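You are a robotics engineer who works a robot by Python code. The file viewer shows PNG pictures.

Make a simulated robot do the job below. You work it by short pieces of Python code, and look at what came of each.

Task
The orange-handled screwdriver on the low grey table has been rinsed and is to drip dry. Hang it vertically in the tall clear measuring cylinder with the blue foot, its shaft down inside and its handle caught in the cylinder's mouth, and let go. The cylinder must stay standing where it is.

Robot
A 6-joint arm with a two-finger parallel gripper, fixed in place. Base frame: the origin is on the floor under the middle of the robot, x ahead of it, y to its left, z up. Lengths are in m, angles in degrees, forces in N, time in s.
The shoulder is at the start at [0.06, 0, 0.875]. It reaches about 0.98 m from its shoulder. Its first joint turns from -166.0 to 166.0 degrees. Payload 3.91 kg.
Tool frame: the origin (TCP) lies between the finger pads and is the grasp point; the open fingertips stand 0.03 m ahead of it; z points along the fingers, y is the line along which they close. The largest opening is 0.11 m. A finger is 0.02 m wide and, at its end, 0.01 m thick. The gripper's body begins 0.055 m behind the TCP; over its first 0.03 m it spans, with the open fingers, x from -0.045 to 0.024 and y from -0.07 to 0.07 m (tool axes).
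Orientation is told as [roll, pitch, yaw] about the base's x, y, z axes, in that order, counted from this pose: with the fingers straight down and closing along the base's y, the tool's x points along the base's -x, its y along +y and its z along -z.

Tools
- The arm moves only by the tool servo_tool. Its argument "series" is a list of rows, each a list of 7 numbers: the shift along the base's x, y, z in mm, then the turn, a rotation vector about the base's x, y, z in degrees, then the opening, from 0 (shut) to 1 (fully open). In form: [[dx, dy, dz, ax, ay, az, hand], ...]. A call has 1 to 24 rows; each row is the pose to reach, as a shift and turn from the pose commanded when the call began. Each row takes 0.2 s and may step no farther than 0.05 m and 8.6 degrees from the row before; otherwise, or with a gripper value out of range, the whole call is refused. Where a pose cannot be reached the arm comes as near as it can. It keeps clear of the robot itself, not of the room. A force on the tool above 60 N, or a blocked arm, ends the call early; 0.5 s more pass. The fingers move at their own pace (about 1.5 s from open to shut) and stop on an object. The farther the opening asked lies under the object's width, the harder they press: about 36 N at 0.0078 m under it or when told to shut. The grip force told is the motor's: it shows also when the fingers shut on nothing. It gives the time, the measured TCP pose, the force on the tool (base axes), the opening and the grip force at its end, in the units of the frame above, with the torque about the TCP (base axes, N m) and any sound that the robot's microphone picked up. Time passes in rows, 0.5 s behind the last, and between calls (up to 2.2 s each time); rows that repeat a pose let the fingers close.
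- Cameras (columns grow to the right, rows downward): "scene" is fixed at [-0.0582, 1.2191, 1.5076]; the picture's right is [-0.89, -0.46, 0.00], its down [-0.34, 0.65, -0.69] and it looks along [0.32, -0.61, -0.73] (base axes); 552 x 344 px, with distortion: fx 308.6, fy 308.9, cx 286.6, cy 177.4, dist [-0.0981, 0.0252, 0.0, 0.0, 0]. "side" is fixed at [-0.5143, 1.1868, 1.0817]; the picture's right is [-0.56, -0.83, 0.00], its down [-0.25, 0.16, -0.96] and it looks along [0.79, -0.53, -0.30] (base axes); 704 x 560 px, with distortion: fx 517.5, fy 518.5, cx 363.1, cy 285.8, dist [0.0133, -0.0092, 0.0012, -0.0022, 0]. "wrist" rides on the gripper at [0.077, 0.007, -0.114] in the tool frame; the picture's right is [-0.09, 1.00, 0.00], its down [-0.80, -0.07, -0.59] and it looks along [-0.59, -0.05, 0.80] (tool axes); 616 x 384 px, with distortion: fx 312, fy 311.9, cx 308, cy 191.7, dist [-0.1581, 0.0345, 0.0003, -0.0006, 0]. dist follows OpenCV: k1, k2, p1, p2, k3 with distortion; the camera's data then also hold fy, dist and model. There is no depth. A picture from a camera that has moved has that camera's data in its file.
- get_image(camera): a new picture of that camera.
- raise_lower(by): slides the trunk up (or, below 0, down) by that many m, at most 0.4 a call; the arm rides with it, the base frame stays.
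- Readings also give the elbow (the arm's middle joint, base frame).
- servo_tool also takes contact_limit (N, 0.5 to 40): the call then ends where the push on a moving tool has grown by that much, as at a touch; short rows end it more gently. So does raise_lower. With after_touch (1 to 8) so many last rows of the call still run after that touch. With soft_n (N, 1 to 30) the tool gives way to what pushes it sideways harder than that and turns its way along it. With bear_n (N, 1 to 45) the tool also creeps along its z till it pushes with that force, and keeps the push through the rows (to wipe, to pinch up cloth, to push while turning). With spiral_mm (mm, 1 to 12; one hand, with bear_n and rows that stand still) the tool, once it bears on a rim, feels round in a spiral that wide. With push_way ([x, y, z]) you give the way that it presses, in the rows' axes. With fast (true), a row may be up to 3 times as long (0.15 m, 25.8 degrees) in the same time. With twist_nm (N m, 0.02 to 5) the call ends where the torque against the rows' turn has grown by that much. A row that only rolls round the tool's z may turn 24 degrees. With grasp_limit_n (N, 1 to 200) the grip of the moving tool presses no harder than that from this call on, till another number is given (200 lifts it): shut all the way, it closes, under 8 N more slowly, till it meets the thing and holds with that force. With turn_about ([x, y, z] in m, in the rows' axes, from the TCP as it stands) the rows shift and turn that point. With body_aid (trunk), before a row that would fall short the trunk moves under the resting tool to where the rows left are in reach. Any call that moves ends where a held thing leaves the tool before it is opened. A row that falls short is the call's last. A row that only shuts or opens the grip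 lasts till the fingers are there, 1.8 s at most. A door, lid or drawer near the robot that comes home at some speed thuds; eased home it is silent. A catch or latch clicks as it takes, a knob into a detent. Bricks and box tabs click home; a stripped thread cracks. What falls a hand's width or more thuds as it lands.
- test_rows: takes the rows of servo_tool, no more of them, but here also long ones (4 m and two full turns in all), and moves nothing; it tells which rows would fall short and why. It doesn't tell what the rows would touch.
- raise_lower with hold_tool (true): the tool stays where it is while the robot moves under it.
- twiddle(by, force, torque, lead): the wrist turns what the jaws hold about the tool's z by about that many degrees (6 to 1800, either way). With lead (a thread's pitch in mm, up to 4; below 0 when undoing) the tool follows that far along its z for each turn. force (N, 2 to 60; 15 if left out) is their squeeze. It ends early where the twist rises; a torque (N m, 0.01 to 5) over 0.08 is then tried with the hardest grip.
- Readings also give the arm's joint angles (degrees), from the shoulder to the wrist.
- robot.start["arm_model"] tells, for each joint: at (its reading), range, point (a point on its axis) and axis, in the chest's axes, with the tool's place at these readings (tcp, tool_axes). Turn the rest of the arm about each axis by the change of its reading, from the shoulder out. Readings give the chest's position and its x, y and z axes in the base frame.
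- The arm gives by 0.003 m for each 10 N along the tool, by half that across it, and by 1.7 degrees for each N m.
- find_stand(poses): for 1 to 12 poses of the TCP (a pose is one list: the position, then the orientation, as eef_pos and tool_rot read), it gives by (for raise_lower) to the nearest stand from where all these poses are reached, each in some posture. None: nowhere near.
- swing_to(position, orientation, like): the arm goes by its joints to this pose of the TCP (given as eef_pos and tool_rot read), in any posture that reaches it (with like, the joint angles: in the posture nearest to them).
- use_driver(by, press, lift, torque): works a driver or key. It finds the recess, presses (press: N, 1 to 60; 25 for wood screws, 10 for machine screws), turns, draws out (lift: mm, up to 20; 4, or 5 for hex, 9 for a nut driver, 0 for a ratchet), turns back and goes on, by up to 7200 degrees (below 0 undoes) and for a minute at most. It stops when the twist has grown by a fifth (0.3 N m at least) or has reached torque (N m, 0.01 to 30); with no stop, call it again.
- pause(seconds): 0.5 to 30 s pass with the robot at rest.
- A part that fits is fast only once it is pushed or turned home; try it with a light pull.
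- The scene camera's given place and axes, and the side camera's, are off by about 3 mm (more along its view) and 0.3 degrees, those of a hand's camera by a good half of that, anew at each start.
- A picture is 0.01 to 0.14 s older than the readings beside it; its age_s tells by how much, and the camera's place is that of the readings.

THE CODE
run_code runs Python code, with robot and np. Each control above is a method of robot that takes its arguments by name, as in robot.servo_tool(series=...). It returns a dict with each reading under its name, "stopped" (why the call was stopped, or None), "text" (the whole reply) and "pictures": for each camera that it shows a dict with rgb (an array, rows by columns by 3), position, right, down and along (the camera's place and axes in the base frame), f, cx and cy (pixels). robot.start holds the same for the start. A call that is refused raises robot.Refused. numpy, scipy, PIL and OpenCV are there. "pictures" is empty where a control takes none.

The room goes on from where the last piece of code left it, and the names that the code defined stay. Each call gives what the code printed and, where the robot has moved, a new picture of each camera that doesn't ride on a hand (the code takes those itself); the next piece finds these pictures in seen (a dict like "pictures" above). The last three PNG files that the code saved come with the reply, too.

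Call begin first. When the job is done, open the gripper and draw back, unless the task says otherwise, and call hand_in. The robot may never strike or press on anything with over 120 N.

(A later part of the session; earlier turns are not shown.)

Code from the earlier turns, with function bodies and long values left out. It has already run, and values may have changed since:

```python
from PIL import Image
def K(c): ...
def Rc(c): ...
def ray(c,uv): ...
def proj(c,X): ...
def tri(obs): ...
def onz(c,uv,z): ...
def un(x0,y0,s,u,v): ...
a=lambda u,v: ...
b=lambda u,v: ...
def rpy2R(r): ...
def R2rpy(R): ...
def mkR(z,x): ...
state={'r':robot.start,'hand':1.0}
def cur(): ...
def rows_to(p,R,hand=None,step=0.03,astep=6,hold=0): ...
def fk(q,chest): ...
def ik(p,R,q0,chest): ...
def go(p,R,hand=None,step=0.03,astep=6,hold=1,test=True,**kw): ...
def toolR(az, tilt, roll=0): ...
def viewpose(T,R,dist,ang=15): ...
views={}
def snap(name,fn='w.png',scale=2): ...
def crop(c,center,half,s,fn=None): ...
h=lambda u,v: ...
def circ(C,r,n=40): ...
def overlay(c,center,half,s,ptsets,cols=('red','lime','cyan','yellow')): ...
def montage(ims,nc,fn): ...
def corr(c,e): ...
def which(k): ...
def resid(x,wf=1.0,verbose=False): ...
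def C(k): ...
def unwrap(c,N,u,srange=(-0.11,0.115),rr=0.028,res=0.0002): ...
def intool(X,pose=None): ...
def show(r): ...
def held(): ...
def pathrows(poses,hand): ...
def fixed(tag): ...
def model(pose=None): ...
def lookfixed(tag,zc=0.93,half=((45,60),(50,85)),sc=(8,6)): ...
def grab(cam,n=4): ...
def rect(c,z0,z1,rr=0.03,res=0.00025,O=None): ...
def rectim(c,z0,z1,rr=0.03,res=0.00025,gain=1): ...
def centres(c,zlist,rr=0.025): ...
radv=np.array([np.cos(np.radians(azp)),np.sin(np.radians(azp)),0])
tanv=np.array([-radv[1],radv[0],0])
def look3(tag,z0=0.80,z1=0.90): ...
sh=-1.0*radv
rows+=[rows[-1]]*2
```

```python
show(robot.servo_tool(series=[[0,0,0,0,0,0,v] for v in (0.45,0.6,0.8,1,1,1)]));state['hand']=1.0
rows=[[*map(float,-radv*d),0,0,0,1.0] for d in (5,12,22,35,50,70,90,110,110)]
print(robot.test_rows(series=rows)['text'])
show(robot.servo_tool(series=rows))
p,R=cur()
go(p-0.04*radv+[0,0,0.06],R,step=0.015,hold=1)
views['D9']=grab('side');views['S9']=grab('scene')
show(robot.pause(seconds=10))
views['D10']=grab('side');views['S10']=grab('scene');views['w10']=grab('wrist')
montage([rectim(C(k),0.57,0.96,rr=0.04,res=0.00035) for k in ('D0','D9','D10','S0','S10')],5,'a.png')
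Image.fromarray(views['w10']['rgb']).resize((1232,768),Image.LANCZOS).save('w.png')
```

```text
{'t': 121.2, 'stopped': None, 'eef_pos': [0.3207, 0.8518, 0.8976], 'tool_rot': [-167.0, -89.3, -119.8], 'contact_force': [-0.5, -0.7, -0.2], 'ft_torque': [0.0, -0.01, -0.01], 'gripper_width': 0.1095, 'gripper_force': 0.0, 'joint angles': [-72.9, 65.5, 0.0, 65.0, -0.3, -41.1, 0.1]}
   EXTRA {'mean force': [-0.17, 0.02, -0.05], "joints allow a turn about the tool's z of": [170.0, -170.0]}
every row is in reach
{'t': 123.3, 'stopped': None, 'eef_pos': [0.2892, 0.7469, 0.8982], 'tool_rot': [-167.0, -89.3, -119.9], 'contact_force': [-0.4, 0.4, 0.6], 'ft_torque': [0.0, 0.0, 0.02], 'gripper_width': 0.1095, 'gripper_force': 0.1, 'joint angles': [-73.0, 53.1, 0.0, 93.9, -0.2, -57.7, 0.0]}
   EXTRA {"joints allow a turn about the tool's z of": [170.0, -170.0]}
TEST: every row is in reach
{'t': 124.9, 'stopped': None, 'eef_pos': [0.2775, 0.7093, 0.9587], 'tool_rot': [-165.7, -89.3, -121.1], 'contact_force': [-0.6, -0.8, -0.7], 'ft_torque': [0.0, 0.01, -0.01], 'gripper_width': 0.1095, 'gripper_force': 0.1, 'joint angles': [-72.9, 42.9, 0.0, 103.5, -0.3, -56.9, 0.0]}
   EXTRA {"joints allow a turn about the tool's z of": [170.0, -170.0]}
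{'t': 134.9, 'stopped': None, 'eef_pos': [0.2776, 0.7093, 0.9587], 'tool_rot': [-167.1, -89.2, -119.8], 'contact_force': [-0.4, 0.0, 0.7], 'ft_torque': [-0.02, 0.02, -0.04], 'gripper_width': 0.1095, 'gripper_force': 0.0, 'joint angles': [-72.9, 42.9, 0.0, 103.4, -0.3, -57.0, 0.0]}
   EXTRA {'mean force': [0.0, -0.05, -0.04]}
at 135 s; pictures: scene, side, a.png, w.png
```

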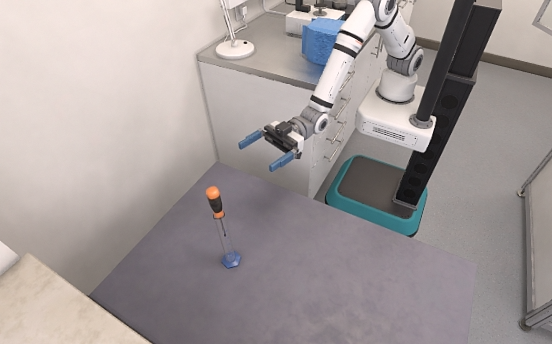

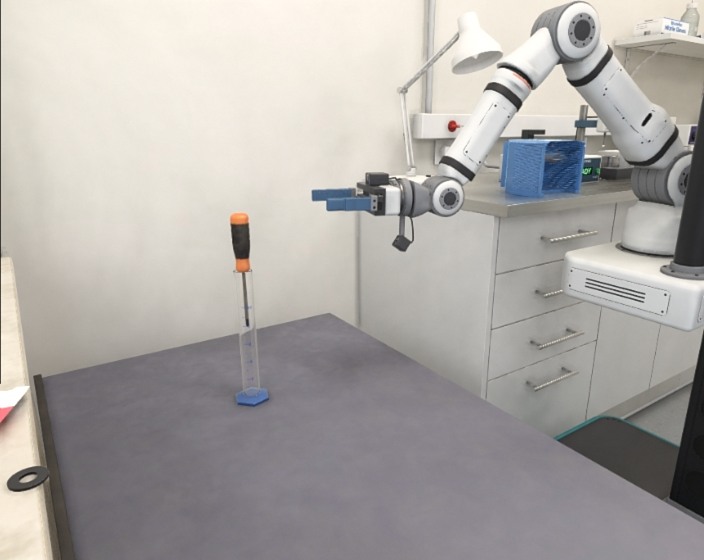

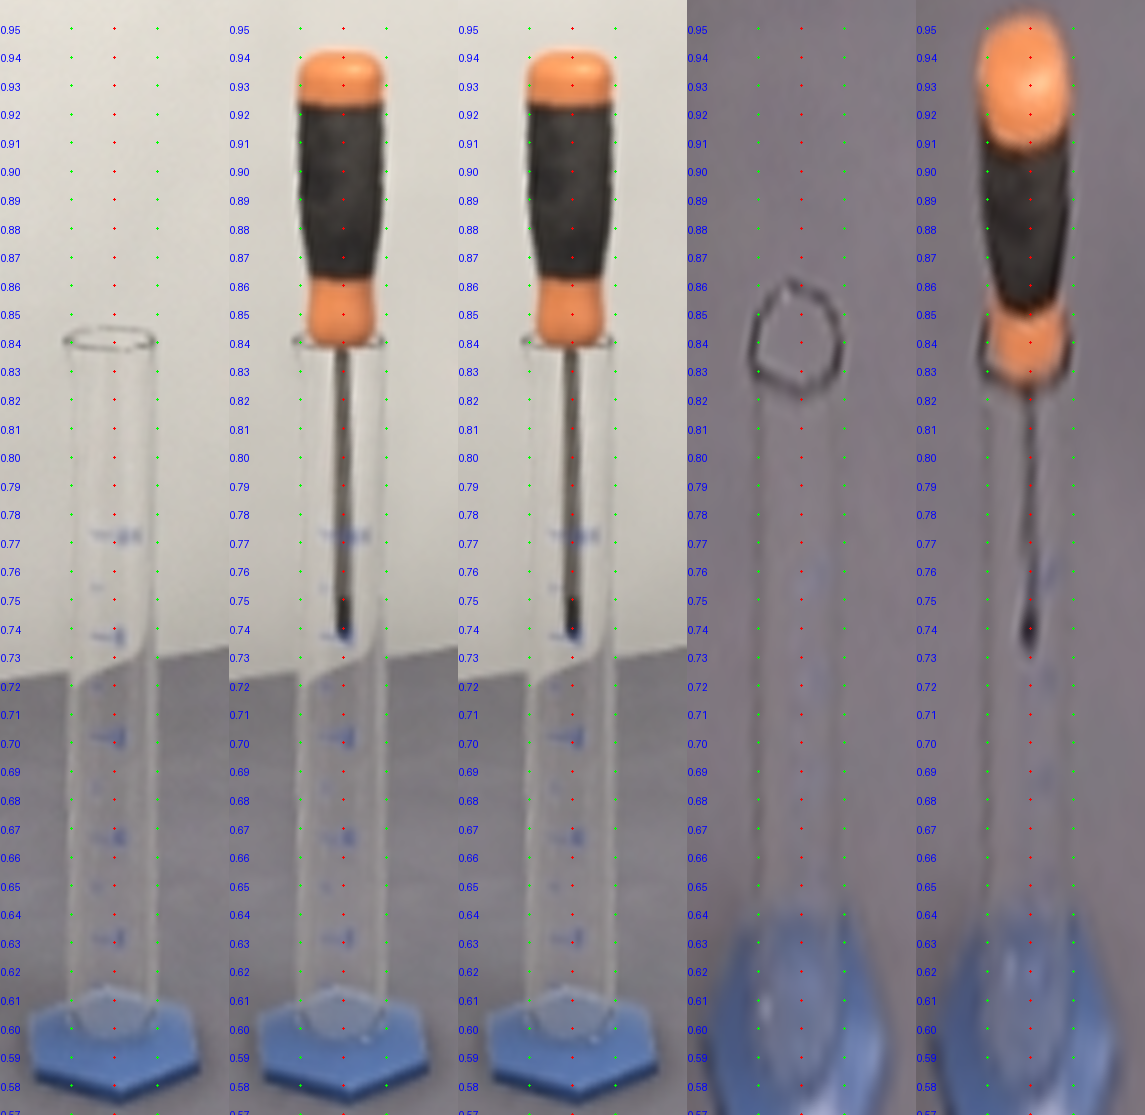

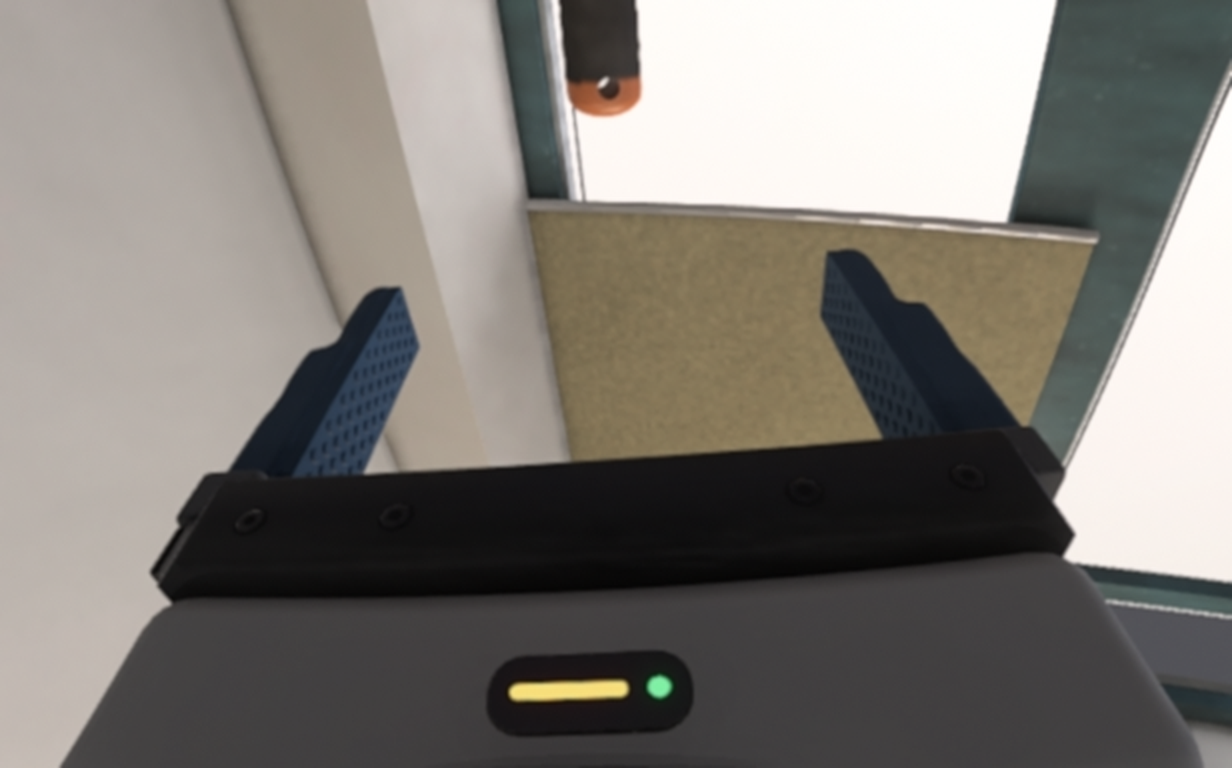

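Request:
hand_in()

```text
Handed in.
```

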